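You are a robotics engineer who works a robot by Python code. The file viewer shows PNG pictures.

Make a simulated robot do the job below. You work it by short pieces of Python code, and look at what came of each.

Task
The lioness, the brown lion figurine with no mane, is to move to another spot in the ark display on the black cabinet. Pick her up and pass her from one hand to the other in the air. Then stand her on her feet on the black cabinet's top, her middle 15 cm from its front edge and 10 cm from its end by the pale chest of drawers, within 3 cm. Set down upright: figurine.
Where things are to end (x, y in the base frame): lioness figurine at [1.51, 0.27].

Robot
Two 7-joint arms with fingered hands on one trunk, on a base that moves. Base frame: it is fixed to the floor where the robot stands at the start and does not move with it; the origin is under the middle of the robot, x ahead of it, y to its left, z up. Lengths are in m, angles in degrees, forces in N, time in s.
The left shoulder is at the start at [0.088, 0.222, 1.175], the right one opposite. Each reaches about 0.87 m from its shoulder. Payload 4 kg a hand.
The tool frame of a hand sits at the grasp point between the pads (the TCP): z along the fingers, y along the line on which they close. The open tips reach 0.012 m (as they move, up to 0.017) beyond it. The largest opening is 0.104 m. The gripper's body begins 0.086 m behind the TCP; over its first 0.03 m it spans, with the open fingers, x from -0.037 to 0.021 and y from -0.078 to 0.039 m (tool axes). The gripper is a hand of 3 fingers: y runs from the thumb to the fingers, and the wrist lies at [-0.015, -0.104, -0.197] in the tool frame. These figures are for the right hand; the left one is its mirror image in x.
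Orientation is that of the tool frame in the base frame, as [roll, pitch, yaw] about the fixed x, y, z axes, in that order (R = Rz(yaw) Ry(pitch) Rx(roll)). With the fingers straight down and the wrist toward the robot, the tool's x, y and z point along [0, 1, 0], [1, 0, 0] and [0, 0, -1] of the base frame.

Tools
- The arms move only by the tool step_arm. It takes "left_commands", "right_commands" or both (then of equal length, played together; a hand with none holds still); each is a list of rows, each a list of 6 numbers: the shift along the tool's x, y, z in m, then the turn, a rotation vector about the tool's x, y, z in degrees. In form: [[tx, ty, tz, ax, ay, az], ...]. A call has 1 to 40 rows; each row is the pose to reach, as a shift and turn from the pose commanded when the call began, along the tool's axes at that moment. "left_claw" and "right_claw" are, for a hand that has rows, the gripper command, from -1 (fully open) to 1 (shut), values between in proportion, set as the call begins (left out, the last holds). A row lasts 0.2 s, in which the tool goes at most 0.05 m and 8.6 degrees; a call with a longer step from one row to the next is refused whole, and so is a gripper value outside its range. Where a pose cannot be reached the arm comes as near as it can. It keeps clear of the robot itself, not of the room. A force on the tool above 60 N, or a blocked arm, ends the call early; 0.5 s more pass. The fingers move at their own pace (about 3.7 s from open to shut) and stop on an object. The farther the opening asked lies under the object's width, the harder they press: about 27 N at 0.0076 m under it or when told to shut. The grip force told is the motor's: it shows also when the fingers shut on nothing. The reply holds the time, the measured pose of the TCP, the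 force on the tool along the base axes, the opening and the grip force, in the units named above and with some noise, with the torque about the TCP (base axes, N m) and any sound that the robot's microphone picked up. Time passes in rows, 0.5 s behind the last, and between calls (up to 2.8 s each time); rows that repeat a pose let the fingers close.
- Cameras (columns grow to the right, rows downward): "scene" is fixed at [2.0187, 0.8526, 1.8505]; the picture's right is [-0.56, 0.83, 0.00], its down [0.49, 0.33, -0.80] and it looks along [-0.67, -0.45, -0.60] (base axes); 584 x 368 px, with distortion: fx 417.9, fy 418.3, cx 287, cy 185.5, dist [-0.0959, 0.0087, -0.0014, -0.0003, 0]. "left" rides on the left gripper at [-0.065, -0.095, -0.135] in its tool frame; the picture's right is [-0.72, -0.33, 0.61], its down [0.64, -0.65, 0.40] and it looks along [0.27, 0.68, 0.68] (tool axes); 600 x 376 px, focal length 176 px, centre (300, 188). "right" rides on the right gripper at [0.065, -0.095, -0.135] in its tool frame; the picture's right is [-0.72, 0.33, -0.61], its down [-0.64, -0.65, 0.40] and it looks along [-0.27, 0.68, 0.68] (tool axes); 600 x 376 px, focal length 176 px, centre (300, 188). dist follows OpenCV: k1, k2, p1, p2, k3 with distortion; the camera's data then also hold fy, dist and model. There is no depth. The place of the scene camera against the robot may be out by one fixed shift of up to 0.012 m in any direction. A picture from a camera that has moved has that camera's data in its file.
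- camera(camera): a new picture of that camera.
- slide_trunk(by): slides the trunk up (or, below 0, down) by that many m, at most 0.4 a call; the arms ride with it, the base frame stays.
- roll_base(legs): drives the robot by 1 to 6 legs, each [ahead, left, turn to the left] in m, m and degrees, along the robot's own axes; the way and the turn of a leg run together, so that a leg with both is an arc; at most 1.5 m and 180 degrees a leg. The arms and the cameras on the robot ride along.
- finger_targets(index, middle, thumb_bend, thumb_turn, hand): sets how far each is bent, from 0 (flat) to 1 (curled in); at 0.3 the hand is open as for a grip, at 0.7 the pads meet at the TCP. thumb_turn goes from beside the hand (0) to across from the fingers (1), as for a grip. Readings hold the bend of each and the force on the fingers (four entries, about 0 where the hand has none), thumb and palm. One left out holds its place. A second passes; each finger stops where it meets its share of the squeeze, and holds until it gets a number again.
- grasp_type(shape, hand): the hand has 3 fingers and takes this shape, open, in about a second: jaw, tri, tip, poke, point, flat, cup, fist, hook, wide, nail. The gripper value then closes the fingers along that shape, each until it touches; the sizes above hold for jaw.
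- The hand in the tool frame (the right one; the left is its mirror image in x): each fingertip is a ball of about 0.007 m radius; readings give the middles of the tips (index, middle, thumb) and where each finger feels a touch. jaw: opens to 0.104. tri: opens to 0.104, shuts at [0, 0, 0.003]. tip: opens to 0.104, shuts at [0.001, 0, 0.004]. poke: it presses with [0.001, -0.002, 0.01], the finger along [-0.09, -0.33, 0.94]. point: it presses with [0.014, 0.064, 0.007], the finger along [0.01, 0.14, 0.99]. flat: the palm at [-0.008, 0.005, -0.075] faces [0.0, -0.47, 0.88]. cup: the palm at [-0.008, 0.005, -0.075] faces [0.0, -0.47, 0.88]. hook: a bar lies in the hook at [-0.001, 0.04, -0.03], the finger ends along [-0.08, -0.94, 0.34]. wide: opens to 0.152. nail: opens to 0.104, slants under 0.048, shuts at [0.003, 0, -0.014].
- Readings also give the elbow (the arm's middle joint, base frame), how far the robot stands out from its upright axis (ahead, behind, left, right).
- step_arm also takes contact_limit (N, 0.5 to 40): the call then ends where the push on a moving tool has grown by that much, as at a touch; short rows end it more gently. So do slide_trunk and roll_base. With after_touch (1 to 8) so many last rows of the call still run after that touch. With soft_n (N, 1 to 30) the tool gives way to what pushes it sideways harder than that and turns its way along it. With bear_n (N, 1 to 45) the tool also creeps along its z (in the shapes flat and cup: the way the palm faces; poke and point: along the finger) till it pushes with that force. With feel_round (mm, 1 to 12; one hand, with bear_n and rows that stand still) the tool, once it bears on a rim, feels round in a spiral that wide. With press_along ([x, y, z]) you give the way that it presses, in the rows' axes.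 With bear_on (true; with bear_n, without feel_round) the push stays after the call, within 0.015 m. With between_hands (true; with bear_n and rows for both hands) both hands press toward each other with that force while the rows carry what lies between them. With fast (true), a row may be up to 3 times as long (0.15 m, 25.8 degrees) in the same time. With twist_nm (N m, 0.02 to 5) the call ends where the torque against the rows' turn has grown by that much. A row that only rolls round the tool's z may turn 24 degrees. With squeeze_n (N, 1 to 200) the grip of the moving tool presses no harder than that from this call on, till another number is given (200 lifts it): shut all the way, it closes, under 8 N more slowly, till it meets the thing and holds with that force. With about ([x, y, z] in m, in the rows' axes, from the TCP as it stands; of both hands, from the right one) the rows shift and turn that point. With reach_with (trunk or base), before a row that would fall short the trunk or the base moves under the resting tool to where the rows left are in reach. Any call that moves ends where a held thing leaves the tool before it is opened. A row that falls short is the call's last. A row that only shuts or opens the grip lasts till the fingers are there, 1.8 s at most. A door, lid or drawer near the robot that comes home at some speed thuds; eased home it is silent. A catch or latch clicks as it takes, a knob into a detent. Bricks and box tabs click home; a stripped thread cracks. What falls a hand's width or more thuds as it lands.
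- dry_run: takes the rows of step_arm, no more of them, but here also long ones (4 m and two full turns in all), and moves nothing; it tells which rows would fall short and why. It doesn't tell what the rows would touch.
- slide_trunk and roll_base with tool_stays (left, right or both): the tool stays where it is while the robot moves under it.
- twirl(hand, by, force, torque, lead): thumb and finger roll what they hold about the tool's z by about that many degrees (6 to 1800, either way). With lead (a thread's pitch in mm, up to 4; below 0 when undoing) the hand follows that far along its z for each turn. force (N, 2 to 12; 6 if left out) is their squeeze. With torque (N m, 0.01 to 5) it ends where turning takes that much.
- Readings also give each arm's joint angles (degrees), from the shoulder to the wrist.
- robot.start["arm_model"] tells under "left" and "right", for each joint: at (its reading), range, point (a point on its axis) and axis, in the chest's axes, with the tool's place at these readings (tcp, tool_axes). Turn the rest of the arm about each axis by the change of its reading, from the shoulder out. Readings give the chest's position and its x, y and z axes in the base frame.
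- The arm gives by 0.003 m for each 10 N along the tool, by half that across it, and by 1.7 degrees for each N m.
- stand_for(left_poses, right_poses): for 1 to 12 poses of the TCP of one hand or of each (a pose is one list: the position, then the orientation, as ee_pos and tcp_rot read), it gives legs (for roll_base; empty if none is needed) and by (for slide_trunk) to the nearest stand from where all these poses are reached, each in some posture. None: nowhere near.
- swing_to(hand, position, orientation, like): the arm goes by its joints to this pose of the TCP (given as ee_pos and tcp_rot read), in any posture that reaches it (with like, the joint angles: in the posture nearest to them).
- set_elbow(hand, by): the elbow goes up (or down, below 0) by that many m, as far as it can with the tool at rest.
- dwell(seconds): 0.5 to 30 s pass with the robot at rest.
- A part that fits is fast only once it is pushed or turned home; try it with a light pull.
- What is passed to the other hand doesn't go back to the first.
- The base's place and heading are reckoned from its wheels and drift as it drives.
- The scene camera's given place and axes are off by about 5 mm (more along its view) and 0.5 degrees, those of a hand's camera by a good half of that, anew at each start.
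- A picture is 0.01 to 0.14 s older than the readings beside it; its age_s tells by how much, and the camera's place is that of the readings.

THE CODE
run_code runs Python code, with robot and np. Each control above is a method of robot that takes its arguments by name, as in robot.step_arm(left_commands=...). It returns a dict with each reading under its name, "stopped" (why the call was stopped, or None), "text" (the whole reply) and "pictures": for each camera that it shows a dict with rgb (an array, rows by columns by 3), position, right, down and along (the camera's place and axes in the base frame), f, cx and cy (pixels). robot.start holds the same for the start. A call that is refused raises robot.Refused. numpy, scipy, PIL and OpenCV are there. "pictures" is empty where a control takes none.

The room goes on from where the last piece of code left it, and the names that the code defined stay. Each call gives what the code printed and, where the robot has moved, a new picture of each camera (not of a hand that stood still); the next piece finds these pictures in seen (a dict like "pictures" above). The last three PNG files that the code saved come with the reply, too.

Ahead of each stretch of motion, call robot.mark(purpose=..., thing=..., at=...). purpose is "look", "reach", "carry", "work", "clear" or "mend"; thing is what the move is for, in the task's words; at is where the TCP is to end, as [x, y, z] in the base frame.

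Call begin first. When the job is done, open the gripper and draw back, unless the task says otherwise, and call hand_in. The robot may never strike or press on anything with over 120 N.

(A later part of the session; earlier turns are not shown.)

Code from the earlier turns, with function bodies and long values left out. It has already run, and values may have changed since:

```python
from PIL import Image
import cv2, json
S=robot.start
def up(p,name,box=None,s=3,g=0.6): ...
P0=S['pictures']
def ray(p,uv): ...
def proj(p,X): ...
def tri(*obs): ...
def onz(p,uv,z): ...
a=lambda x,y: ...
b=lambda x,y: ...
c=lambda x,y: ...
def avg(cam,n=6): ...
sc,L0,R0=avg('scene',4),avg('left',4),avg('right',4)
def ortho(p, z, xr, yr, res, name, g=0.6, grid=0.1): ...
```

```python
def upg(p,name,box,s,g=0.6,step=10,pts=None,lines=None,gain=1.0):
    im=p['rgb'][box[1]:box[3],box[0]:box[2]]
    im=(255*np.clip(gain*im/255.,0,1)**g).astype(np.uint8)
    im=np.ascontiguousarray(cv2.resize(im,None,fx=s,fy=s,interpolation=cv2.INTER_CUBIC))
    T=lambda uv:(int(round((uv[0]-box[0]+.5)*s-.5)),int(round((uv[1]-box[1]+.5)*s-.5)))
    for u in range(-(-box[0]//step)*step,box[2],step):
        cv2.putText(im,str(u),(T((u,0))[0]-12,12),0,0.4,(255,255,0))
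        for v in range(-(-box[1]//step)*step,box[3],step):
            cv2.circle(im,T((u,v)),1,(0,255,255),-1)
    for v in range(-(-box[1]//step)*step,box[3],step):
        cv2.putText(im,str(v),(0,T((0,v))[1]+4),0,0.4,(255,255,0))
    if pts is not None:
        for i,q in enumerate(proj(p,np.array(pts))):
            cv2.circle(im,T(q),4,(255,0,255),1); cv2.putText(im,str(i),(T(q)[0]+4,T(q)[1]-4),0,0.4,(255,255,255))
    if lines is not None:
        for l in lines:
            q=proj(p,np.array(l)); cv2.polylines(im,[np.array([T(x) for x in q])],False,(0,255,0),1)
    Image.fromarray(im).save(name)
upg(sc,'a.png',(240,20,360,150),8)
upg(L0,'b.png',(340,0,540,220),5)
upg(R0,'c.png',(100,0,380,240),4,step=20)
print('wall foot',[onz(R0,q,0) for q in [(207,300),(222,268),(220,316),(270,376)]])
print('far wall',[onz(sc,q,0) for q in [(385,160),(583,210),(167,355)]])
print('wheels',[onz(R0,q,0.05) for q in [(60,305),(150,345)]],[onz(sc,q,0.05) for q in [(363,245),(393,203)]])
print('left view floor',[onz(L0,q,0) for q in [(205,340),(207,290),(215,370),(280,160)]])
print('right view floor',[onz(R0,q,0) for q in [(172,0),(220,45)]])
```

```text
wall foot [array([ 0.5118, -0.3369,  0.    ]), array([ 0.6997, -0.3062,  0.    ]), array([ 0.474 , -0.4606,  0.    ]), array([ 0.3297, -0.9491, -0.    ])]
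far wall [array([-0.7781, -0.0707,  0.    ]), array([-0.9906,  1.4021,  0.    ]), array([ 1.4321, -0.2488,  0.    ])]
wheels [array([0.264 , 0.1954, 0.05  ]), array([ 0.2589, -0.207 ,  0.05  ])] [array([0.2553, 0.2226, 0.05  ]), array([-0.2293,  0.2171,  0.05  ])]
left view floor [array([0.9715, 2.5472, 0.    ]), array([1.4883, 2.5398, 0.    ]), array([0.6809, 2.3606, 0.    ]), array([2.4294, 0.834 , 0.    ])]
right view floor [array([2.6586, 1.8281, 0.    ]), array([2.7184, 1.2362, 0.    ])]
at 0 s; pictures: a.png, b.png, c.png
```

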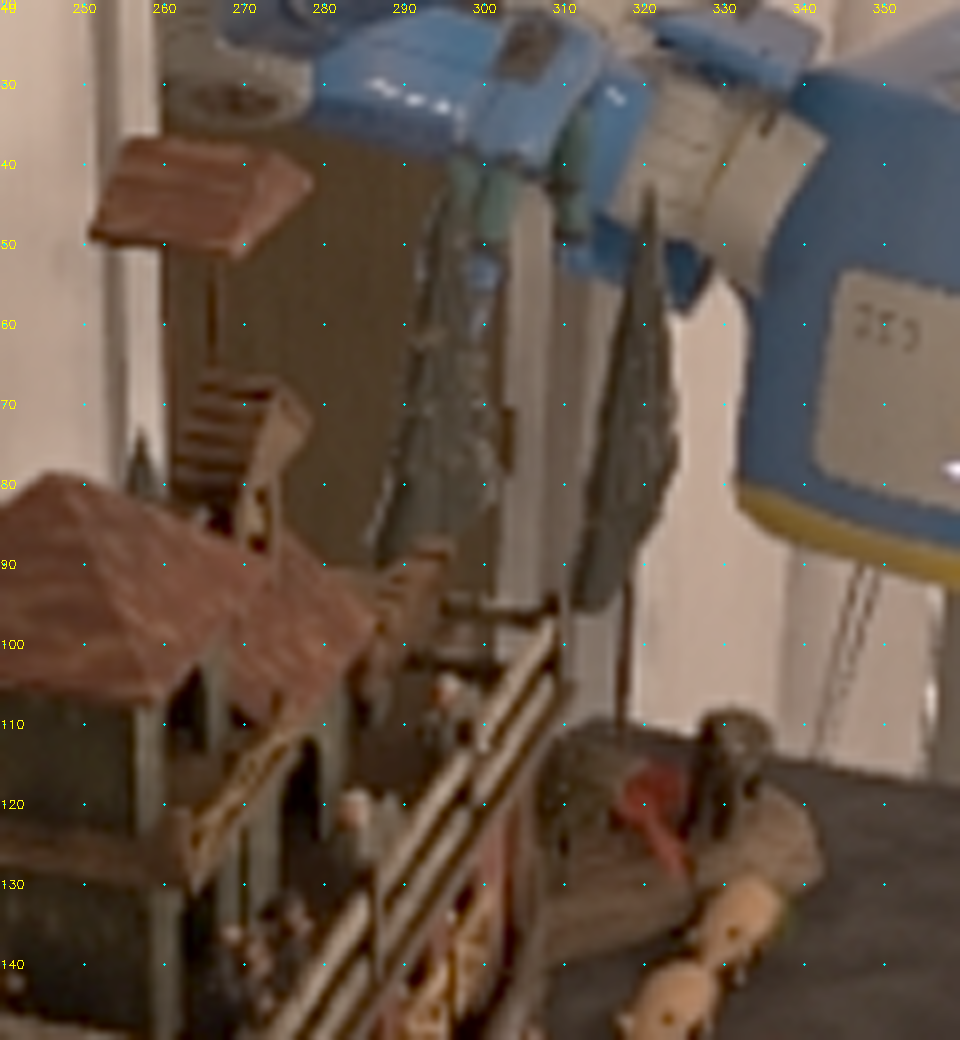

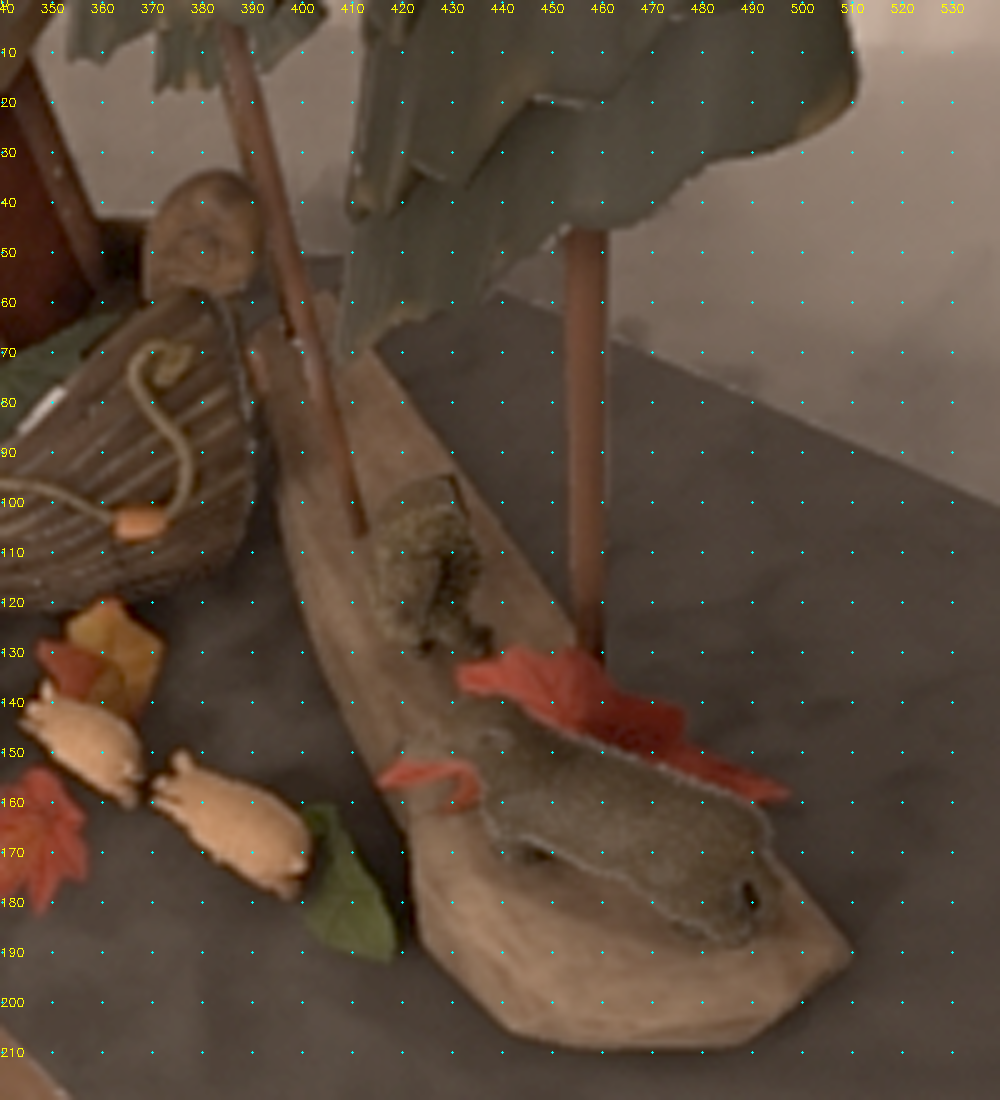

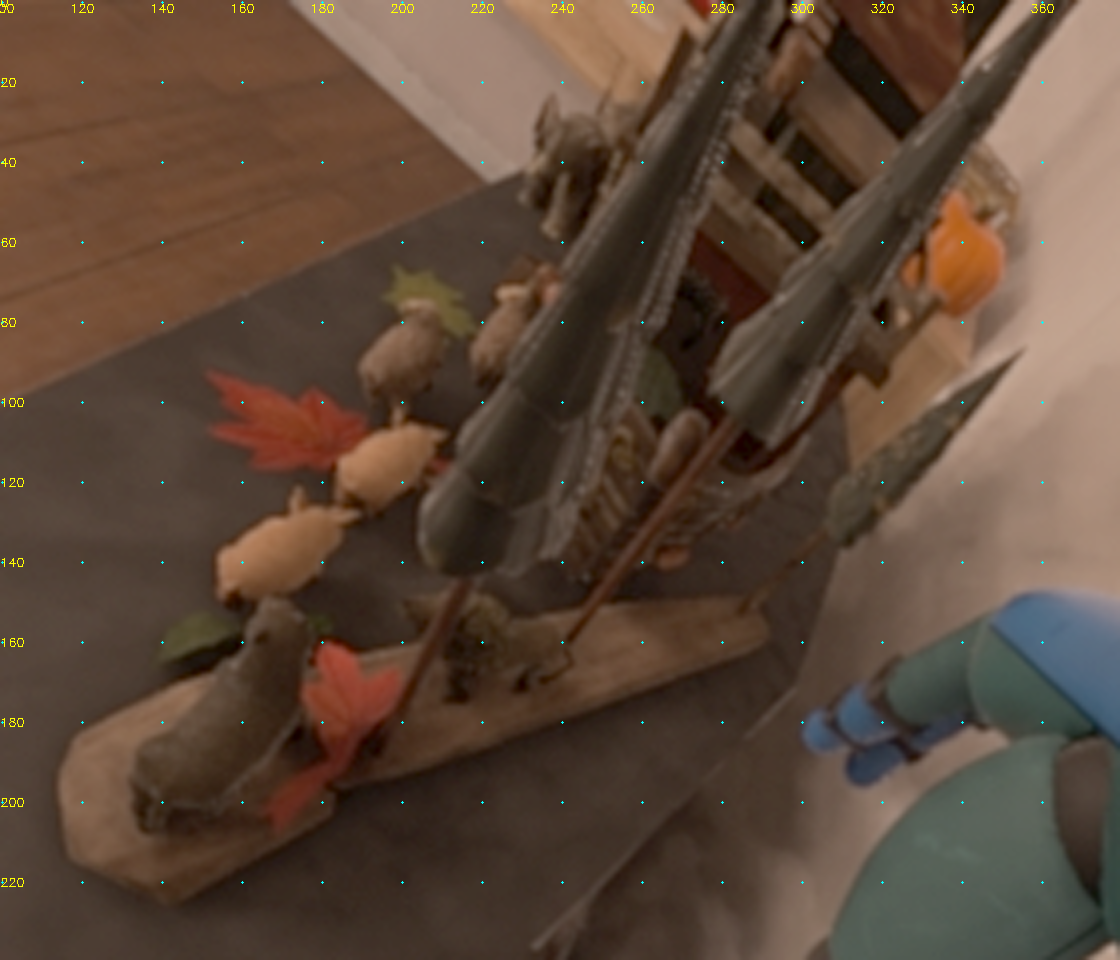

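```python
print('crown near tip',tri((L0,(507,20)),(R0,(209,139))))
print('crown near tip',tri((L0,(507,20)),(R0,(209,139)),(sc,(323.5,80))))
print('trunk top',tri((L0,(457,46)),(R0,(216,144)),(sc,(318,92))))
print('crown top',tri((R0,(298,-20)),(sc,(321,42))))
print('leaf rear tip',tri((L0,(497,158.5)),(R0,(169,207))))
print('leaf front tip',tri((L0,(431,135)),(R0,(182,161))))
print('leaf front tip2',tri((L0,(443,129.5)),(R0,(200,167))))
print('leaf mid',tri((L0,(476,142)),(R0,(185,191))))
print('rear left foot',tri((L0,(478,186)),(R0,(135,203))))
print('tail',tri((L0,(489,178)),(R0,(137.5,200))))
# hull
bb=lambda pts:[(390+(x+.5)/8-.5,90+(y+.5)/8-.5) for x,y in pts]
cc=lambda pts:[(100+(x+.5)/8-.5,120+(y+.5)/8-.5) for x,y in pts]
aa=lambda pts:[(295+(x+.5)/12-.5,90+(y+.5)/12-.5) for x,y in pts]
silL=bb([(315,440),(335,405),(385,392),(430,412),(490,450),(580,482),(700,522),(790,558),(825,585),(835,620),(828,645),(848,690),(845,745),(800,770),(780,793),(735,785),(680,768),(660,735),(600,688),(550,675),(490,650),(465,662),(410,660),(385,610),(370,565),(372,520),(340,490)])
silR=cc([(530,235),(570,238),(612,275),(622,320),(606,400),(604,470),(608,520),(580,530),(560,530),(500,590),(445,645),(420,680),(345,665),(320,700),(285,700),(265,650),(260,595),(275,535),(330,500),(400,440),(440,385),(480,350),(495,290)])
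silS=aa([(390,245),(415,222),(460,222),(492,245),(498,280),(480,320),(475,355),(445,355),(432,415),(400,420),(372,415),(380,320)])
from matplotlib.path import Path
def hull(obs,xr,yr,zr,res=0.001):
    G=np.stack(np.meshgrid(np.arange(*xr,res),np.arange(*yr,res),np.arange(*zr,res),indexing='ij'),-1).reshape(-1,3)
    for p,s in obs:
        G=G[Path(s).contains_points(proj(p,G))]
    return G
G=hull([(L0,silL),(R0,silR)],(0.47,0.62),(0.04,0.14),(0.95,1.09))
import matplotlib; matplotlib.use('Agg'); import matplotlib.pyplot as plt
def show(G,name):
    f,ax=plt.subplots(1,3,figsize=(15,6))
    o=np.argsort(G[:,2]);s=ax[0].scatter(G[o,0],G[o,1],c=G[o,2],s=6,cmap='jet');
    o=np.argsort(G[:,1]);ax[1].scatter(G[o,0],G[o,2],c=G[o,1],s=6,cmap='jet');ax[2].scatter(G[:,1],G[:,2],c=G[:,0],s=6,cmap='jet')
    for x in ax:x.set_aspect('equal');x.grid()
    f.tight_layout();f.savefig(name);plt.close(f)
show(G,'a.png')
show(hull([(L0,silL),(R0,silR),(sc,silS)],(0.47,0.62),(0.04,0.14),(0.95,1.09)),'b.png')
```

```text
crown near tip (array([0.5466, 0.0414, 1.189 ]), [array([-0., -0.]), array([-0.,  0.])])
crown near tip (array([0.5541, 0.0436, 1.1754]), [array([-14.1,  17.3]), array([-0.4,  2.5]), array([-1.3, -2.6])])
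trunk top (array([0.5964, 0.0441, 1.1381]), [array([-4.8, 18.5]), array([ 4.8, -1.7]), array([-1.2, -2.9])])
crown top (array([0.5957, 0.0516, 1.3378]), [array([-2.7, -1.2]), array([-0.5, -0.2])])
leaf rear tip (array([0.5234, 0.0473, 0.9931]), [array([-0.6, -0.4]), array([-0.5,  0.4])])
leaf front tip (array([0.5913, 0.0846, 1.0405]), [array([2.4, 1.7]), array([ 1.7, -2. ])])
leaf front tip2 (array([0.6038, 0.0596, 1.0256]), [array([-1.5, -1.3]), array([-1.2,  1.2])])
leaf mid (array([0.5566, 0.0472, 1.0095]), [array([-0.7, -0.5]), array([-0.5,  0.5])])
rear left foot (array([0.506 , 0.0902, 0.98  ]), [array([1.4, 0.9]), array([ 1.1, -1. ])])
tail (array([0.5016, 0.0835, 1.0089]), [array([-0.3, -0.3]), array([-0.3,  0.2])])
Traceback (most recent call last):
  File "code5", line 19, in <module>
    from matplotlib.path import Path
ModuleNotFoundError: No module named 'matplotlib'
at 0 s; pictures: none, as the robot has not moved
```

```python
def inside(s,uv,k=8):
    s=np.array(s);lo=s.min(0)-1;sz=((s.max(0)+1-lo)*k).astype(int)+1
    m=np.zeros((sz[1],sz[0]),np.uint8);cv2.fillPoly(m,[((s-lo)*k).round().astype(np.int32)],1)
    q=((uv-lo)*k).round().astype(int);ok=(q>=0).all(1)&(q<sz).all(1)
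    r=np.zeros(len(uv),bool);r[ok]=m[q[ok,1],q[ok,0]]>0;return r
def hull(obs,xr,yr,zr,res=0.001):
    G=np.stack(np.meshgrid(np.arange(*xr,res),np.arange(*yr,res),np.arange(*zr,res),indexing='ij'),-1).reshape(-1,3)
    for p,s in obs:
        G=G[inside(s,proj(p,G))]
    return G
def sect(G,ax=0,step=0.005):
    o=[i for i in range(3) if i!=ax]
    for x in np.arange(G[:,ax].min(),G[:,ax].max(),step):
        g=G[abs(G[:,ax]-x)<0.0006]
        if len(g):print('%.3f'%x,'mean',g[:,o].mean(0).round(4),'lo',g[:,o].min(0).round(3),'hi',g[:,o].max(0).round(3),len(g))
G=hull([(L0,silL),(R0,silR)],(0.47,0.62),(0.04,0.14),(0.95,1.09));sect(G)
print()
G=hull([(L0,silL),(R0,silR),(sc,silS)],(0.47,0.62),(0.04,0.14),(0.95,1.09));sect(G)
from scipy.spatial.transform import Rotation as Rot, Slerp
from scipy.optimize import least_squares
AM=S['arm_model']
def fk(h,q):
    m=AM[h];R=np.eye(3);t=np.zeros(3);pts=[]
    for i in range(7):
        p=np.array(m['point'][i]);ax=np.array(m['axis'][i]);ax=ax/np.linalg.norm(ax)
        pts.append(R@p+t)
        Ri=Rot.from_rotvec(ax*np.radians(q[i]-m['at'][i])).as_matrix()
        t=R@(p-Ri@p)+t;R=R@Ri
    return R@np.array(m['tcp'])+t,R@np.array(m['tool_axes']).T,np.array(pts)
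def ik(h,p,R,q0,chest=np.array([0.0033,0.0005,1.165]),w=0.002):
    rg=np.array(AM[h]['range']);q0=np.clip(q0,rg[:,0]+.1,rg[:,1]-.1)
    def f(q):
        pp,RR,_=fk(h,q)
        return np.r_[(pp+chest-p)*100,Rot.from_matrix(RR@R.T).as_rotvec()*20,w*(q-q0)]
    r=least_squares(f,q0,bounds=(rg[:,0],rg[:,1]))
    return r.x,np.linalg.norm(r.fun[:6])
def Rz(d):return Rot.from_euler('z',d,degrees=True).as_matrix()
def Ry(d):return Rot.from_euler('y',d,degrees=True).as_matrix()
def Rx(d):return Rot.from_euler('x',d,degrees=True).as_matrix()
# hand frames for an upright lioness of heading hd; lean>0: hand leans toward her head
def RL(hd,lean):return Rz(hd)@Ry(lean)@np.diag([1,-1,-1.])
def RR_(hd,lean):return Rz(hd)@Ry(lean)@np.diag([-1,1,-1.])
def pose(r,h):return np.array(r[h+'_ee_pos']),Rot.from_euler('xyz',r[h+'_tcp_rot'],degrees=True).as_matrix()
def rel(p0,R0_,p,R):return list(R0_.T@(np.array(p)-p0))+list(np.degrees(Rot.from_matrix(R0_.T@R).as_rotvec()))
for lean in (-25,-35,-45):
    q,e=ik('left',np.array([0.52,0.087,1.015]),RL(9,lean),S['left_joint angles']);print(lean,q.round(),e,(fk('left',q)[2][[3,5]]+[0,0,1.165]).round(3))
    print(robot.dry_run(left_commands=[rel(*pose(S,'left'),[0.46,0.08,1.10],RL(9,lean)),rel(*pose(S,'left'),[0.52,0.087,1.015],RL(9,lean))])['text'])
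```

```text
0.495 mean [0.0823 1.0123] lo [0.08  0.997] hi [0.084 1.026] 46
0.500 mean [0.0838 1.0123] lo [0.076 0.977] hi [0.089 1.057] 689
0.505 mean [0.0852 1.0137] lo [0.073 0.968] hi [0.095 1.059] 1261
0.510 mean [0.0842 1.0131] lo [0.067 0.967] hi [0.099 1.059] 1691
0.515 mean [0.0831 1.0105] lo [0.066 0.965] hi [0.101 1.058] 1908
0.520 mean [0.0828 1.0083] lo [0.066 0.956] hi [0.1   1.058] 1956
0.525 mean [0.0831 1.0085] lo [0.067 0.95 ] hi [0.101 1.058] 1900
0.530 mean [0.0839 1.0098] lo [0.067 0.953] hi [0.102 1.058] 1852
0.535 mean [0.0848 1.0105] lo [0.068 0.958] hi [0.103 1.059] 1858
0.540 mean [0.0858 1.0105] lo [0.069 0.959] hi [0.103 1.061] 1903
0.545 mean [0.087  1.0101] lo [0.069 0.958] hi [0.106 1.06 ] 1994
0.550 mean [0.0883 1.0093] lo [0.068 0.955] hi [0.108 1.062] 2136
0.555 mean [0.0896 1.009 ] lo [0.068 0.955] hi [0.109 1.07 ] 2376
0.560 mean [0.0901 1.0088] lo [0.068 0.953] hi [0.108 1.072] 2610
0.565 mean [0.0906 1.0082] lo [0.071 0.95 ] hi [0.106 1.073] 2705
0.570 mean [0.0907 1.0069] lo [0.073 0.95 ] hi [0.106 1.069] 2439
0.575 mean [0.0904 1.0036] lo [0.076 0.95 ] hi [0.105 1.062] 1892
0.580 mean [0.0903 0.9995] lo [0.079 0.95 ] hi [0.101 1.054] 1185
0.585 mean [0.0906 0.9956] lo [0.082 0.95 ] hi [0.098 1.045] 447
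0.590 mean [0.0926 1.0098] lo [0.087 0.95 ] hi [0.094 1.027] 5

0.495 mean [0.0815 1.0067] lo [0.08  0.997] hi [0.083 1.015] 27
0.500 mean [0.0831 1.0005] lo [0.076 0.977] hi [0.089 1.019] 435
0.505 mean [0.0845 1.0015] lo [0.073 0.97 ] hi [0.095 1.023] 719
0.510 mean [0.0829 1.0038] lo [0.067 0.973] hi [0.098 1.026] 1084
0.515 mean [0.0823 1.0034] lo [0.066 0.972] hi [0.1   1.029] 1405
0.520 mean [0.0822 1.0027] lo [0.066 0.959] hi [0.1   1.032] 1546
0.525 mean [0.0827 1.0028] lo [0.067 0.951] hi [0.101 1.034] 1602
0.530 mean [0.0836 1.0051] lo [0.067 0.954] hi [0.102 1.037] 1623
0.535 mean [0.0845 1.0065] lo [0.068 0.958] hi [0.103 1.04 ] 1670
0.540 mean [0.0854 1.0071] lo [0.069 0.959] hi [0.103 1.042] 1740
0.545 mean [0.0867 1.0074] lo [0.07  0.959] hi [0.106 1.045] 1859
0.550 mean [0.0883 1.0078] lo [0.072 0.962] hi [0.108 1.047] 1962
0.555 mean [0.0898 1.0077] lo [0.073 0.965] hi [0.109 1.049] 2033
0.560 mean [0.0911 1.0082] lo [0.076 0.967] hi [0.108 1.052] 2055
0.565 mean [0.0923 1.0108] lo [0.078 0.97 ] hi [0.106 1.055] 1955
0.570 mean [0.0925 1.0139] lo [0.081 0.973] hi [0.106 1.057] 1605
0.575 mean [0.0927 1.0169] lo [0.084 0.976] hi [0.105 1.058] 1199
0.580 mean [0.0926 1.0185] lo [0.086 0.979] hi [0.101 1.054] 728
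0.585 mean [0.093  1.0206] lo [0.089 0.982] hi [0.098 1.045] 246
0.590 mean [0.094  1.0248] lo [0.094 1.023] hi [0.094 1.027] 4
-25 [ 44.  49. -27. 124.  67. -77. -24.] 0.00126273375910325 [[0.296 0.426 1.046]
 [0.432 0.179 1.2  ]]
every row is in reach
left fingertips at the last pose, as now bent (base frame): [[0.523, 0.029, 1.01], [0.539, 0.03, 1.017], [0.51, 0.145, 1.014]]
-35 [ 44.  54. -32. 130.  58. -70. -22.] 0.001368211430374034 [[0.284 0.445 1.058]
 [0.401 0.174 1.185]]
every row is in reach
left fingertips at the last pose, as now bent (base frame): [[0.524, 0.029, 1.01], [0.538, 0.03, 1.019], [0.51, 0.145, 1.014]]
-45 [ 43.  58. -37. 136.  46. -64. -18.] 0.001471575790424547 [[0.273 0.459 1.07 ]
 [0.373 0.17  1.165]]
left hand would fall short: row 1 (row 1: joint 4, 6 at its end (1 is at the shoulder); short by 0.009 m and 3.0 degrees; another posture of the arm reaches the last pose; with reach_with the robot looks for a place from which the rows are in reach)
left fingertips at the last pose, as now bent (base frame): [[0.525, 0.029, 1.009], [0.538, 0.03, 1.02], [0.51, 0.145, 1.014]]
at 0 s; pictures: scene
```

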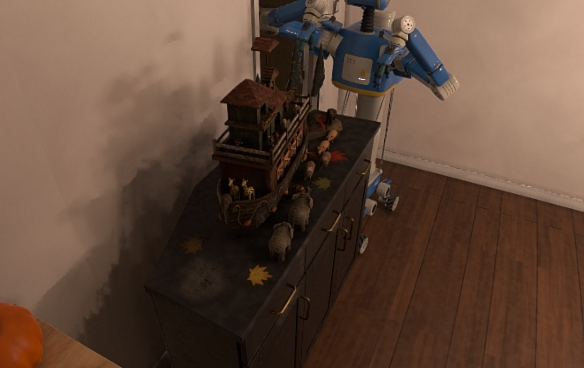

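```python
upg(L0,'a.png',(170,80,320,200),7)
upg(R0,'b.png',(160,0,380,130),5)
upg(sc,'c.png',(0,230,300,368),4,step=20)
print('pumpkin',tri((R0,(340,66)),(sc,(5,342))))
print('chest corner',tri((R0,(341,88)),(sc,(20,310))))
best=[]
for hd in (-30,-15,0,15,30):
  for x in (0.45,0.52):
    for z in (1.08,):
      pl=np.array([x,0,z]);pr=pl+Rz(hd)@[0.034,0,0]
      ql,el=ik('left',pl,RL(hd,-35),[44,54,-32,130,58,-70,-22])
      qr,er=ik('right',pr,RR_(hd,15),[60,54,-32,110,-70,80,-20])
      print(hd,x,z,ql.round(),round(el,2),qr.round(),round(er,2))
```

```text
pumpkin (array([1.9606, 0.0094, 1.0216]), [array([-2. ,  0.1]), array([-4.7, -4. ])])
chest corner (array([ 1.8785, -0.1045,  0.9602]), [array([-1.1,  0. ]), array([-2.3, -2. ])])
-30 0.45 1.08 [ 53.  44. -27. 125.  89. -76. -52.] 0.0 [  64.   48.  -36.  111.  -87.   78. -165.] 0.0
-30 0.52 1.08 [ 56.  39. -27. 111.  89. -79. -63.] 0.0 [  67.   42.  -36.   96.  -90.   81. -172.] 0.96
-15 0.45 1.08 [ 56.  46. -32. 132.  76. -74. -31.] 0.0 [  61.   36.  -28.  106.  -90.   92. -172.] 2.53
-15 0.52 1.08 [ 57.  43. -32. 118.  78. -73. -43.] 0.0 [  69.   40.  -37.   97.  -90.   83. -172.] 5.5
0 0.45 1.08 [ 59.  44. -35. 136.  63. -81. -11.] 0.0 [  63.   30.  -27.  105.  -90.   99. -172.] 6.76
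0 0.52 1.08 [ 60.  43. -35. 123.  64. -76. -22.] 0.0 [  70.   37.  -37.   97.  -90.   87. -172.] 9.93
15 0.45 1.08 [ 63.  39. -39. 137.  51. -94.   5.] 0.0 [ 89.  45. -69.  86. -47.  79. 138.] 0.0
15 0.52 1.08 [ 62.  39. -38. 125.  52. -86.  -5.] 0.0 [ 88.  34. -63.  63. -53.  90. 130.] 0.0
30 0.45 1.08 [  66.   32.  -42.  136.   42. -108.   17.] 0.0 [ 91.  38. -69.  78. -46.  89. 126.] 0.0
30 0.52 1.08 [ 65.  33. -41. 125.  41. -98.   8.] 0.0 [ 90.  26. -61.  53. -55. 102. 117.] 0.0
at 0 s; pictures: a.png, b.png, c.png
```

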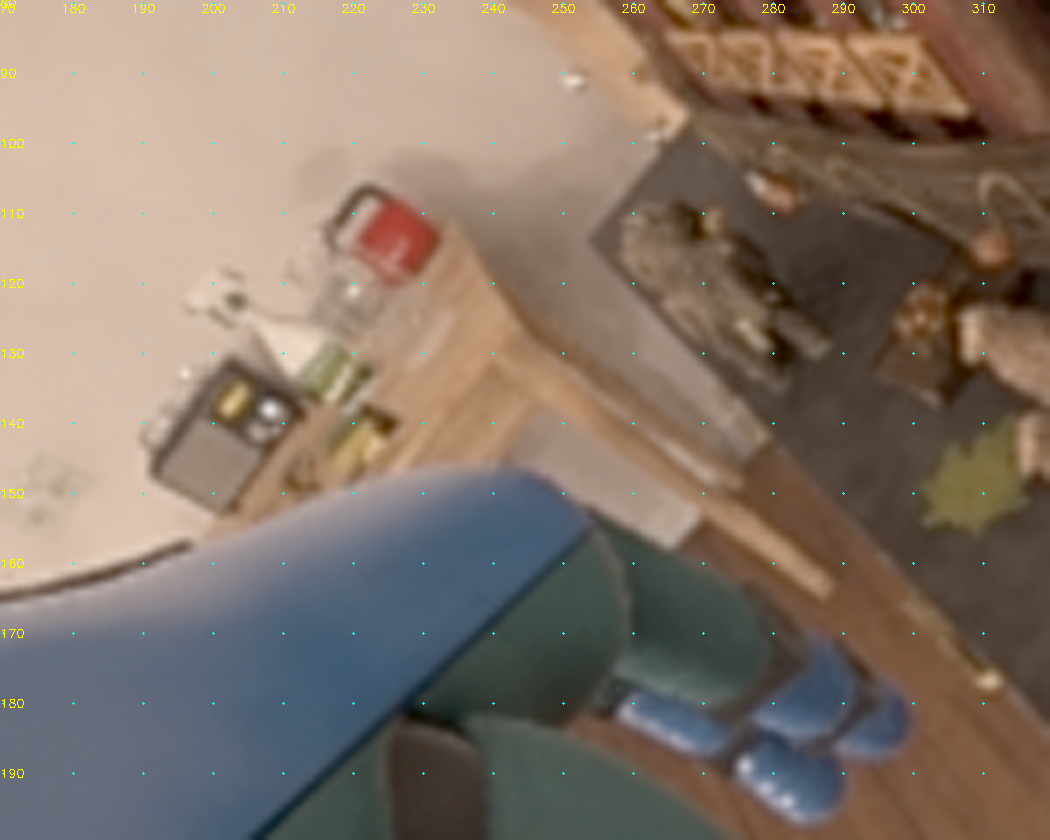

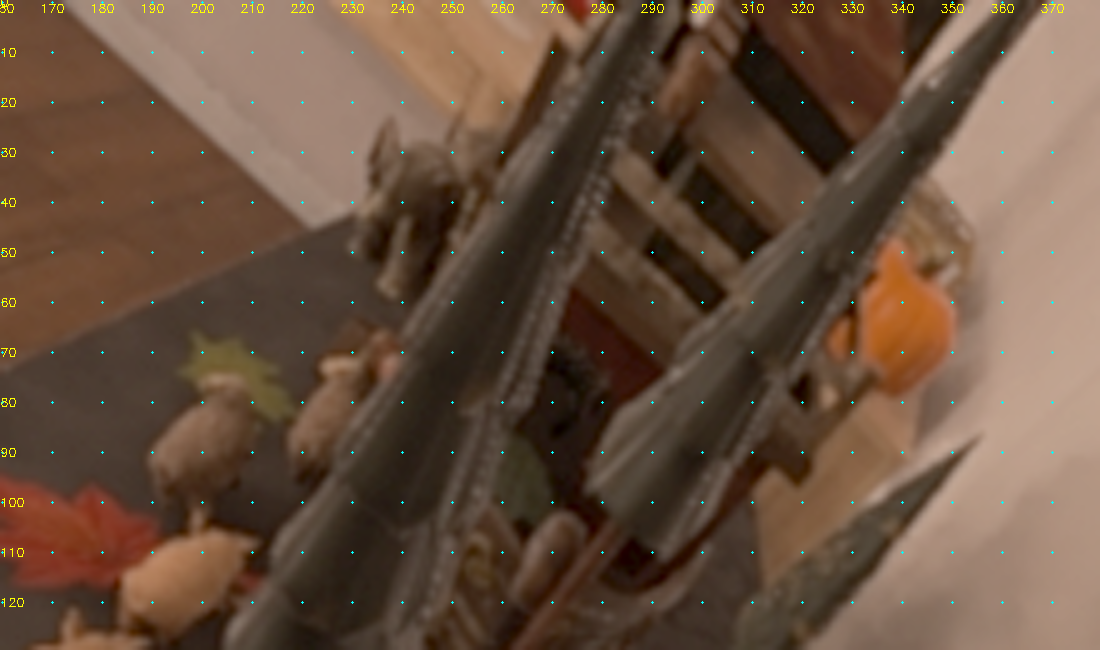

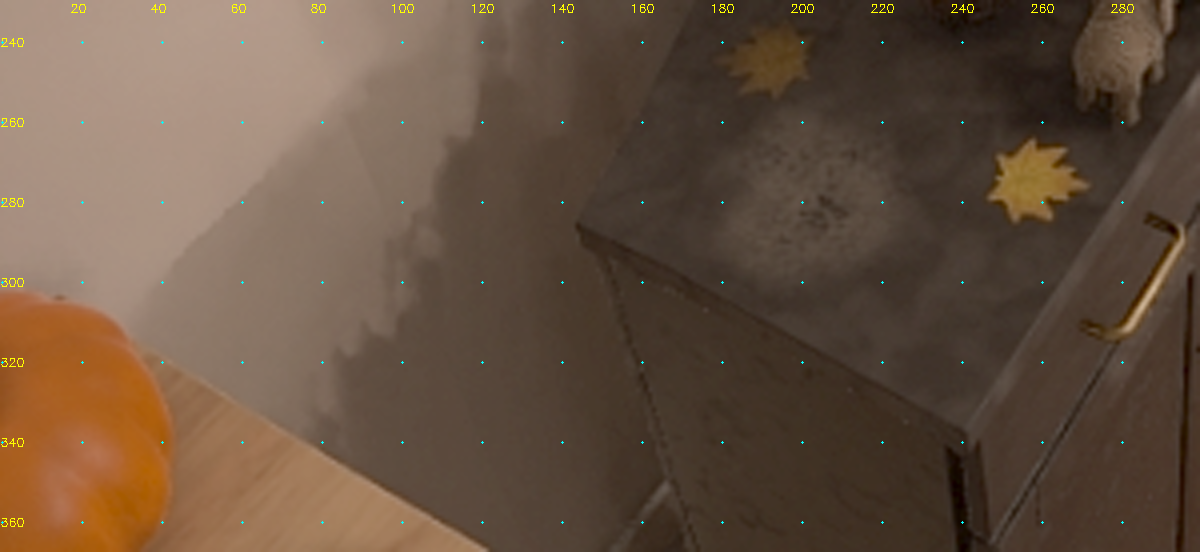

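```python
cmd={h:pose(S,h) for h in ('left','right')}
last=S
def brief(r,hs=('left','right')):
    print('t',r.get('time'),'stopped',r['stopped'],'base',r.get('robot x, y, heading'),'chest',r.get('chest position'))
    for h in hs:
        print({k:v for k,v in r.items() if k.startswith(h+'_')})
    ex={k:v for k,v in r.items() if not k.startswith(('left_','right_')) and k not in ('time','stopped','text','pictures','robot x, y, heading','chest position','chest axes')}
    print(ex)
from scipy.interpolate import CubicSpline
def path(h,p1,R1,n,via=None,ease=True):
    p0,R0_=cmd[h];t=np.arange(1,n+1)/n
    s=0.35*t+0.65*(3*t*t-2*t**3) if ease else t
    p1=np.array(p1,float)
    if via is None: ps=p0+np.outer(s,p1-p0)
    else: ps=np.outer((1-s)**2,p0)+np.outer(2*s*(1-s),via)+np.outer(s*s,p1)
    Rs=Slerp([0,1],Rot.from_matrix([R0_,R1]))(np.clip(s,0,1)).as_matrix()
    return list(zip(ps,Rs))
def rows(h,pp):return [[float(x) for x in rel(*cmd[h],p,R)] for p,R in pp]
def go(left=None,right=None,dry=False,**kw):
    global last
    a_={}
    if left:a_['left_commands']=rows('left',left)
    if right:a_['right_commands']=rows('right',right)
    if dry:
        t=robot.dry_run(**a_)['text'];print(t);return t
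    r=robot.step_arm(**a_,**kw);last=r
    for h,pp in (('left',left),('right',right)):
        if pp:
            cmd[h]=pp[-1] if not r['stopped'] else pose(r,h)
            print(h,'err',np.round(rel(*pp[-1],*pose(r,h)),4))
    brief(r,[h for h,pp in (('left',left),('right',right)) if pp]);return r
Rg=RL(9,-35);pg=np.array([0.517,0.083,1.014])
pre=pg-0.065*Rg[:,2]
pp=path('left',pre,Rg,16,via=np.array([0.475,0.13,1.16]))
if 'every row is in reach' in go(left=pp,dry=True):
    robot.mark(purpose='reach',thing='lioness figurine',at=pg.tolist())
    r=go(left=pp,left_claw=0.0)
    L1=avg('left',4)
    upg(L1,'a.png',(220,90,420,260),6,pts=[pg,[0.50,0.081,1.014],[0.551,0.088,1.014],[0.574,0.098,1.046]])
```

```text
every row is in reach
left fingertips at the last pose, as now bent (base frame): [[0.484, 0.019, 1.062], [0.498, 0.02, 1.071], [0.47, 0.135, 1.066]]
left err [-1.30e-03 -3.00e-04 -1.10e-03 -5.76e-02  4.00e-01  8.17e-02]
t 4.3 stopped None base [-0.0024, -0.0007, -0.4] chest [0.0033, 0.0, 1.1648]
{'left_ee_pos': [0.4784, 0.0772, 1.0674], 'left_tcp_rot': [180.0, -35.4, 8.9], 'left_contact_force': [0.9, -0.2, 0.5], 'left_moment': [0.01, 0.03, 0.0], 'left_opening': 0.0517, 'left_finger_force': 0.0, 'left_shape': 'jaw', 'left_bend': [0.51, 0.5, 0.5, 1.0], 'left_finger forces': [0.0, 0.0, 0.1, 0.0, 0.0, 0.0], 'left_fingertips': [[-0.0061, 0.0312, 0.004], [0.0097, 0.0332, 0.0036], [0.0006, -0.0345, 0.0027]], 'left_joint angles': [52.4, 58.3, -30.6, 137.9, 64.7, -75.2, -11.6], 'left_elbow': [0.2993, 0.4499, 1.106]}
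{"left joints allow a turn about the tool's z of": [210.0, -20.0], 'trunk travel left (down, up)': [-0.58, 0.36], 'stands out': [0.579, 0.304, 0.528, 0.453]}
at 4 s; pictures: scene, left, a.png
```

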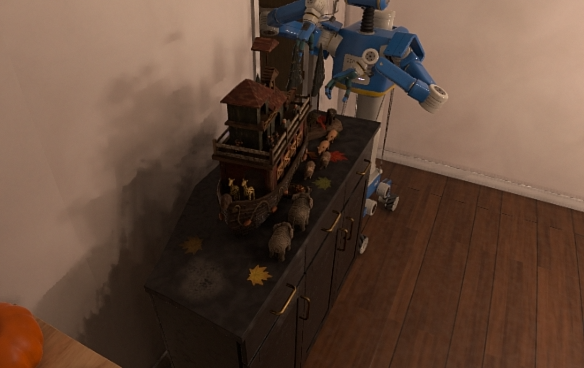

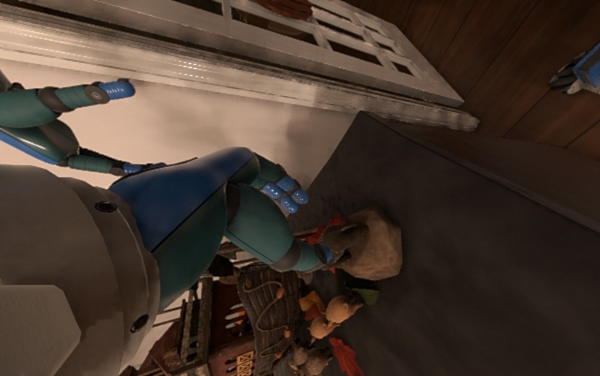

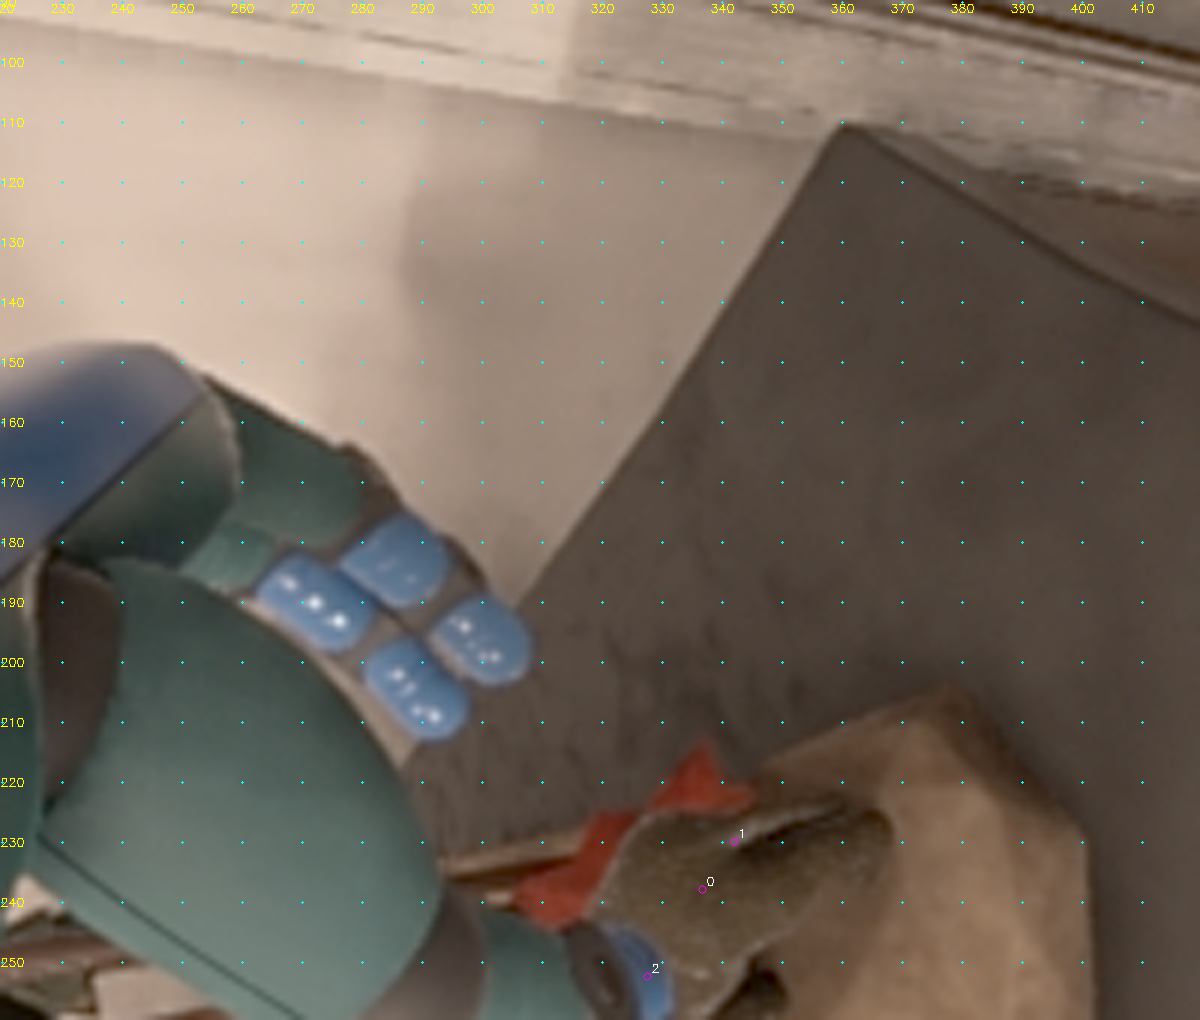

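```python
def virt(p,at,name,fov=0.16,N=900,upv=(0,0,1),g=0.55,pts=None,lines=None,gain=1.2):
    o=np.array(p['position']);d=np.array(at)-o;D=np.linalg.norm(d);d/=D
    rt=np.cross(d,upv);rt/=np.linalg.norm(rt);dn=np.cross(d,rt);f=N*D/fov
    V=dict(position=o,right=rt,down=dn,along=d,f=f,cx=N/2,cy=N/2)
    u,v=np.meshgrid(np.arange(N),np.arange(N))
    X=o+d+np.outer((u.ravel()-N/2)/f,rt)+np.outer((v.ravel()-N/2)/f,dn)
    uv=proj(p,X).reshape(N,N,2).astype(np.float32)
    src=(255*np.clip(gain*p['rgb']/255.,0,1)**g).astype(np.uint8)
    im=np.ascontiguousarray(cv2.remap(src,uv[...,0],uv[...,1],cv2.INTER_CUBIC))
    if pts is not None:
        for i,q in enumerate(proj(V,np.array(pts)).astype(int)):
            cv2.circle(im,tuple(map(int,q)),4,(255,0,255),1);cv2.putText(im,str(i),(int(q[0])+5,int(q[1])-5),0,0.45,(255,255,255))
    if lines is not None:
        for l in lines: cv2.polylines(im,[proj(V,np.array(l)).astype(np.int32)],False,(0,255,0),1)
    Image.fromarray(im).save(name);return V
R1=avg('right',3);sc1=avg('scene',3)
tips=lambda r,h,P=None:[(P or pose(r,h))[0]+(P or pose(r,h))[1]@t for t in r[h+'_fingertips']]
pts=tips(last,'left')+tips(last,'left',(pg,Rg))+[pg]
VL1=virt(L1,[0.53,0.085,1.02],'a.png',pts=pts)
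VR1=virt(R1,[0.53,0.085,1.02],'b.png',pts=pts,upv=(1,0,0))
VS1=virt(sc1,[0.53,0.085,1.04],'c.png',pts=pts,fov=0.2)
print('corner',tri((L1,(360,110.3)),(R0,(180,297))))
print('leaf rear tip',tri((L0,(497,158.5)),(R0,(169,207)),(L1,(337.5,212.5))))
print('slab corner',tri(b(1122,765),c(335,903),(L1,(379,203.5))))
print('tail',tri((L0,(489,178)),(R0,(137.5,200)),(L1,(345,231))))
```

```text
corner (array([ 0.4235, -0.0705,  0.9443]), [array([-0.4,  1.2]), array([-0.4,  1.2])])
leaf rear tip (array([0.5232, 0.0462, 0.9915]), [array([ 0. , -0.3]), array([-0.1,  1.1]), array([-0.2,  1.4])])
slab corner (array([0.4869, 0.0592, 0.9487]), [array([-0.4, -0.6]), array([-0.5,  0.9]), array([0. , 0.8])])
tail (array([0.5014, 0.0832, 1.0095]), [array([ 0.1, -0.5]), array([-0.2,  0.3]), array([0.2, 0.5])])
at 4 s; pictures: a.png, b.png, c.png
```

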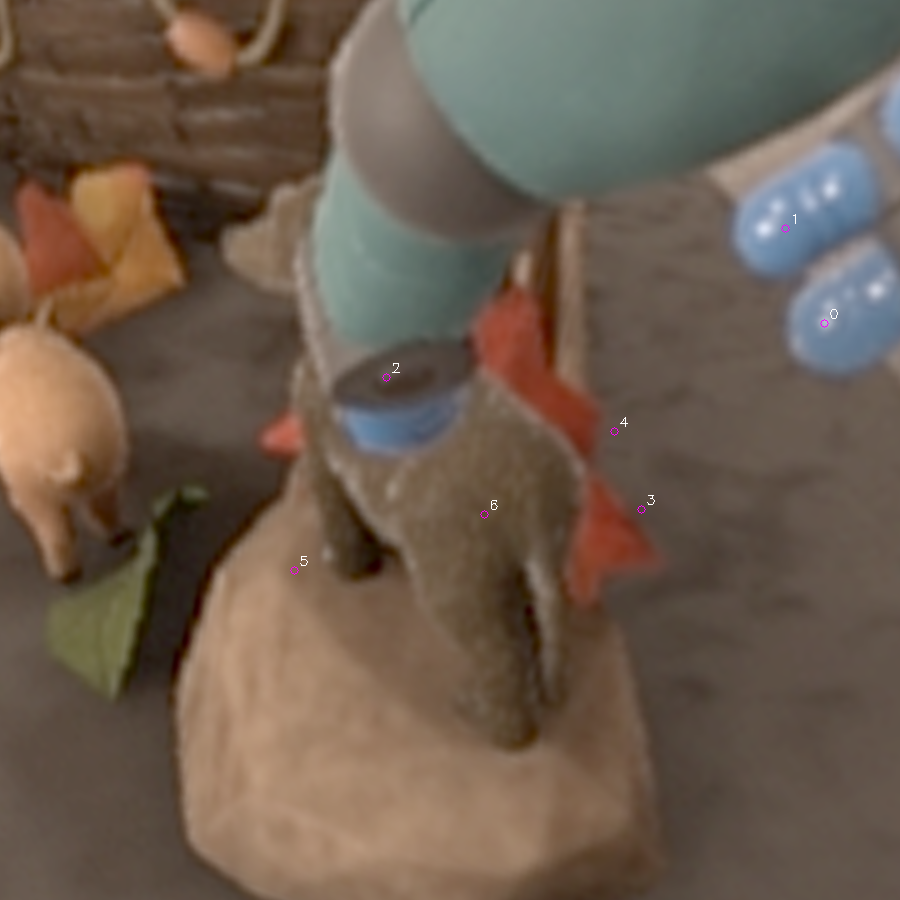

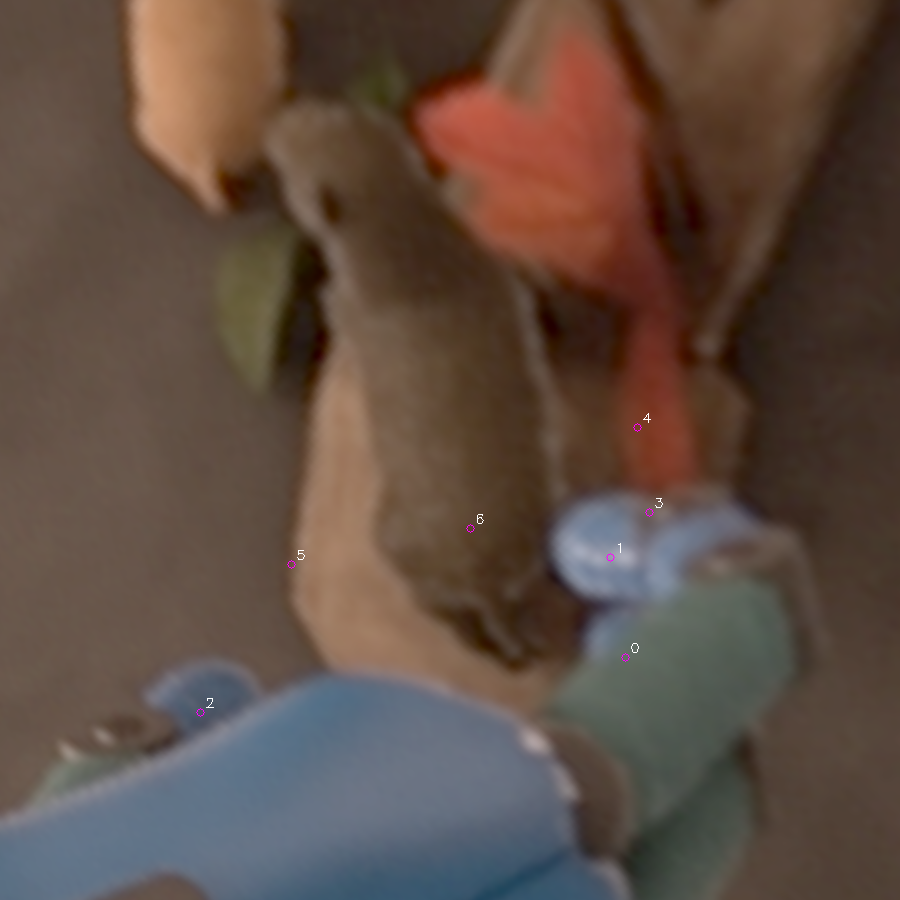

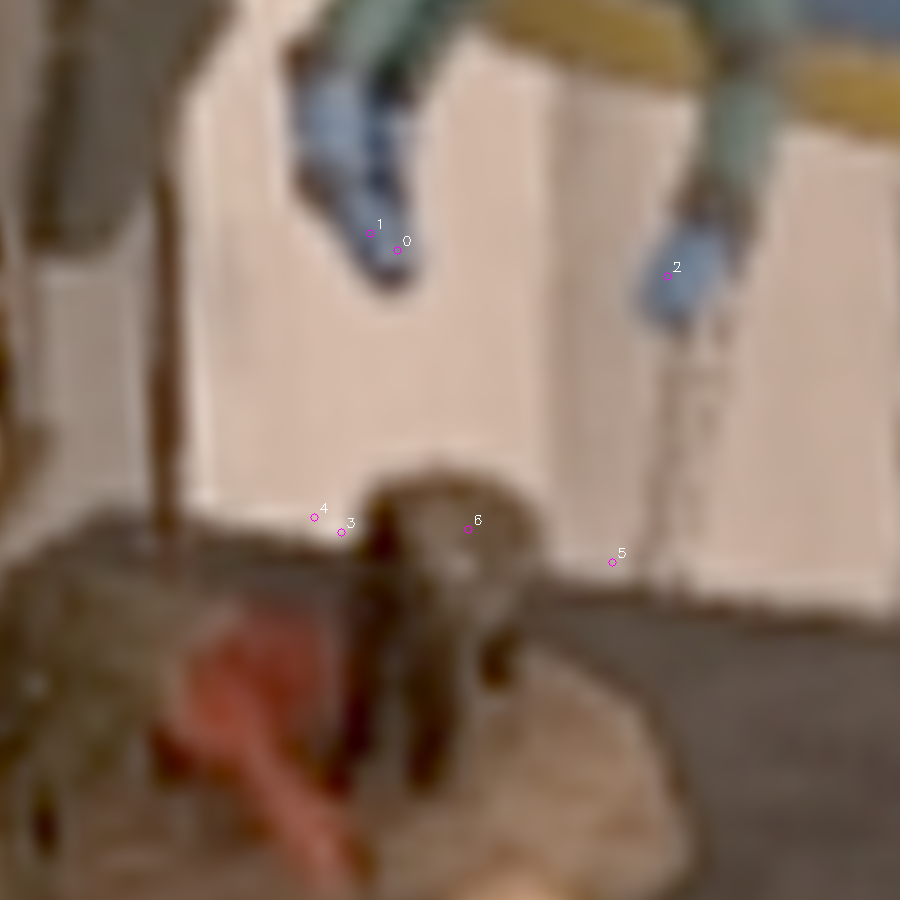

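```python
silL1=[(300,365),(295,400),(310,470),(322,550),(345,578),(380,570),(392,545),(410,560),(420,605),(460,660),(455,715),(500,745),(530,745),(540,710),(565,700),(565,600),(578,520),(585,475),(565,445),(520,405),(478,370),(440,300),(380,240),(320,240),(305,300)]
G=hull([(L0,silL),(R0,silR),(VL1,silL1)],(0.47,0.62),(0.04,0.14),(0.95,1.09));sect(G)
for x in (0.515,0.53,0.55):
    g=G[abs(G[:,0]-x)<0.0006];print(x)
    for z in np.arange(1.045,0.97,-0.004):
        k=g[abs(g[:,2]-z)<0.0006]
        if len(k):print('  %.3f'%z,k[:,1].min().round(3),k[:,1].max().round(3))
print('front left foot',tri((VL1,(350,570)),(L0,(446,171.5))))
print('rear left foot',tri((VL1,(475,715)),(L0,(478,186))))
print('rear left hock',tri((VL1,(515,738)),(L0,(486,188))))
print('tail tip',tri((VL1,(555,700)),(VR1,(520,660))))
print('nose',tri((VR1,(285,125)),(L0,(429.5,144))))
print('ear',tri((VR1,(330,200)),(L0,(438,147))))
```

```text
0.495 mean [0.0823 1.0123] lo [0.08  0.997] hi [0.084 1.026] 46
0.500 mean [0.0838 1.0105] lo [0.076 0.977] hi [0.089 1.047] 658
0.505 mean [0.085  1.0119] lo [0.073 0.972] hi [0.095 1.048] 1109
0.510 mean [0.0841 1.012 ] lo [0.069 0.971] hi [0.098 1.049] 1427
0.515 mean [0.0828 1.0088] lo [0.066 0.968] hi [0.101 1.05 ] 1686
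0.520 mean [0.0826 1.0066] lo [0.066 0.96 ] hi [0.1   1.051] 1759
0.525 mean [0.0831 1.0072] lo [0.067 0.955] hi [0.101 1.052] 1731
0.530 mean [0.0839 1.0085] lo [0.067 0.953] hi [0.102 1.053] 1712
0.535 mean [0.0847 1.01  ] lo [0.068 0.958] hi [0.103 1.054] 1718
0.540 mean [0.0856 1.0114] lo [0.069 0.961] hi [0.103 1.055] 1746
0.545 mean [0.0869 1.0119] lo [0.069 0.964] hi [0.106 1.055] 1829
0.550 mean [0.0882 1.0113] lo [0.068 0.963] hi [0.106 1.053] 1936
0.555 mean [0.0888 1.0103] lo [0.068 0.964] hi [0.106 1.051] 2035
0.560 mean [0.0889 1.0093] lo [0.068 0.963] hi [0.106 1.05 ] 2094
0.565 mean [0.089  1.0073] lo [0.071 0.966] hi [0.105 1.048] 2004
0.570 mean [0.0892 1.0043] lo [0.073 0.964] hi [0.102 1.046] 1777
0.575 mean [0.0895 1.0012] lo [0.076 0.962] hi [0.1   1.044] 1350
0.580 mean [0.0902 0.9993] lo [0.08  0.961] hi [0.099 1.042] 855
0.585 mean [0.0907 0.9972] lo [0.084 0.957] hi [0.097 1.04 ] 359
0.590 mean [0.094  1.0248] lo [0.094 1.023] hi [0.094 1.027] 4
0.515
  1.045 0.087 0.091
  1.041 0.084 0.092
  1.037 0.08 0.093
  1.033 0.076 0.095
  1.029 0.072 0.096
  1.025 0.07 0.097
  1.021 0.069 0.099
  1.017 0.067 0.1
  1.013 0.067 0.1
  1.009 0.067 0.097
  1.005 0.068 0.096
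  1.001 0.068 0.095
  0.997 0.069 0.094
  0.993 0.069 0.092
  0.989 0.07 0.09
  0.985 0.07 0.088
  0.981 0.073 0.088
  0.977 0.076 0.088
  0.973 0.08 0.088
0.53
  1.045 0.085 0.092
  1.041 0.083 0.093
  1.037 0.081 0.095
  1.033 0.078 0.096
  1.029 0.074 0.097
  1.025 0.071 0.098
  1.021 0.069 0.099
  1.017 0.067 0.1
  1.013 0.068 0.102
  1.009 0.069 0.101
  1.005 0.07 0.099
  1.001 0.071 0.097
  0.997 0.071 0.092
  0.993 0.072 0.091
  0.989 0.073 0.091
  0.985 0.074 0.089
  0.981 0.074 0.087
  0.977 0.075 0.085
  0.973 0.076 0.083
0.55
  1.045 0.085 0.098
  1.041 0.083 0.099
  1.037 0.081 0.1
  1.033 0.079 0.101
  1.029 0.077 0.102
  1.025 0.075 0.103
  1.021 0.073 0.104
  1.017 0.07 0.104
  1.013 0.068 0.105
  1.009 0.071 0.106
  1.005 0.072 0.106
  1.001 0.073 0.105
  0.997 0.074 0.105
  0.993 0.074 0.103
  0.989 0.075 0.101
  0.985 0.076 0.094
  0.981 0.077 0.086
  0.977 0.078 0.085
  0.973 0.078 0.085
front left foot (array([0.557 , 0.0978, 0.9787]), [array([-0.4,  0.2]), array([ 0.1, -0. ])])
rear left foot (array([0.5093, 0.0879, 0.9761]), [array([-3.8,  1.8]), array([ 0.5, -0.3])])
rear left hock (array([0.5005, 0.0839, 0.9768]), [array([-5.9,  2.8]), array([ 0.8, -0.5])])
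tail tip (array([0.4971, 0.079 , 0.9888]), [array([-10.4,  -5.9]), array([8.4, 7. ])])
nose (array([0.5773, 0.1036, 1.0563]), [array([1.7, 8.8]), array([-0.7, -0.7])])
ear (array([0.5672, 0.0982, 1.0486]), [array([0.4, 2.1]), array([-0.2, -0.2])])
at 4 s; pictures: none, as the robot has not moved
```

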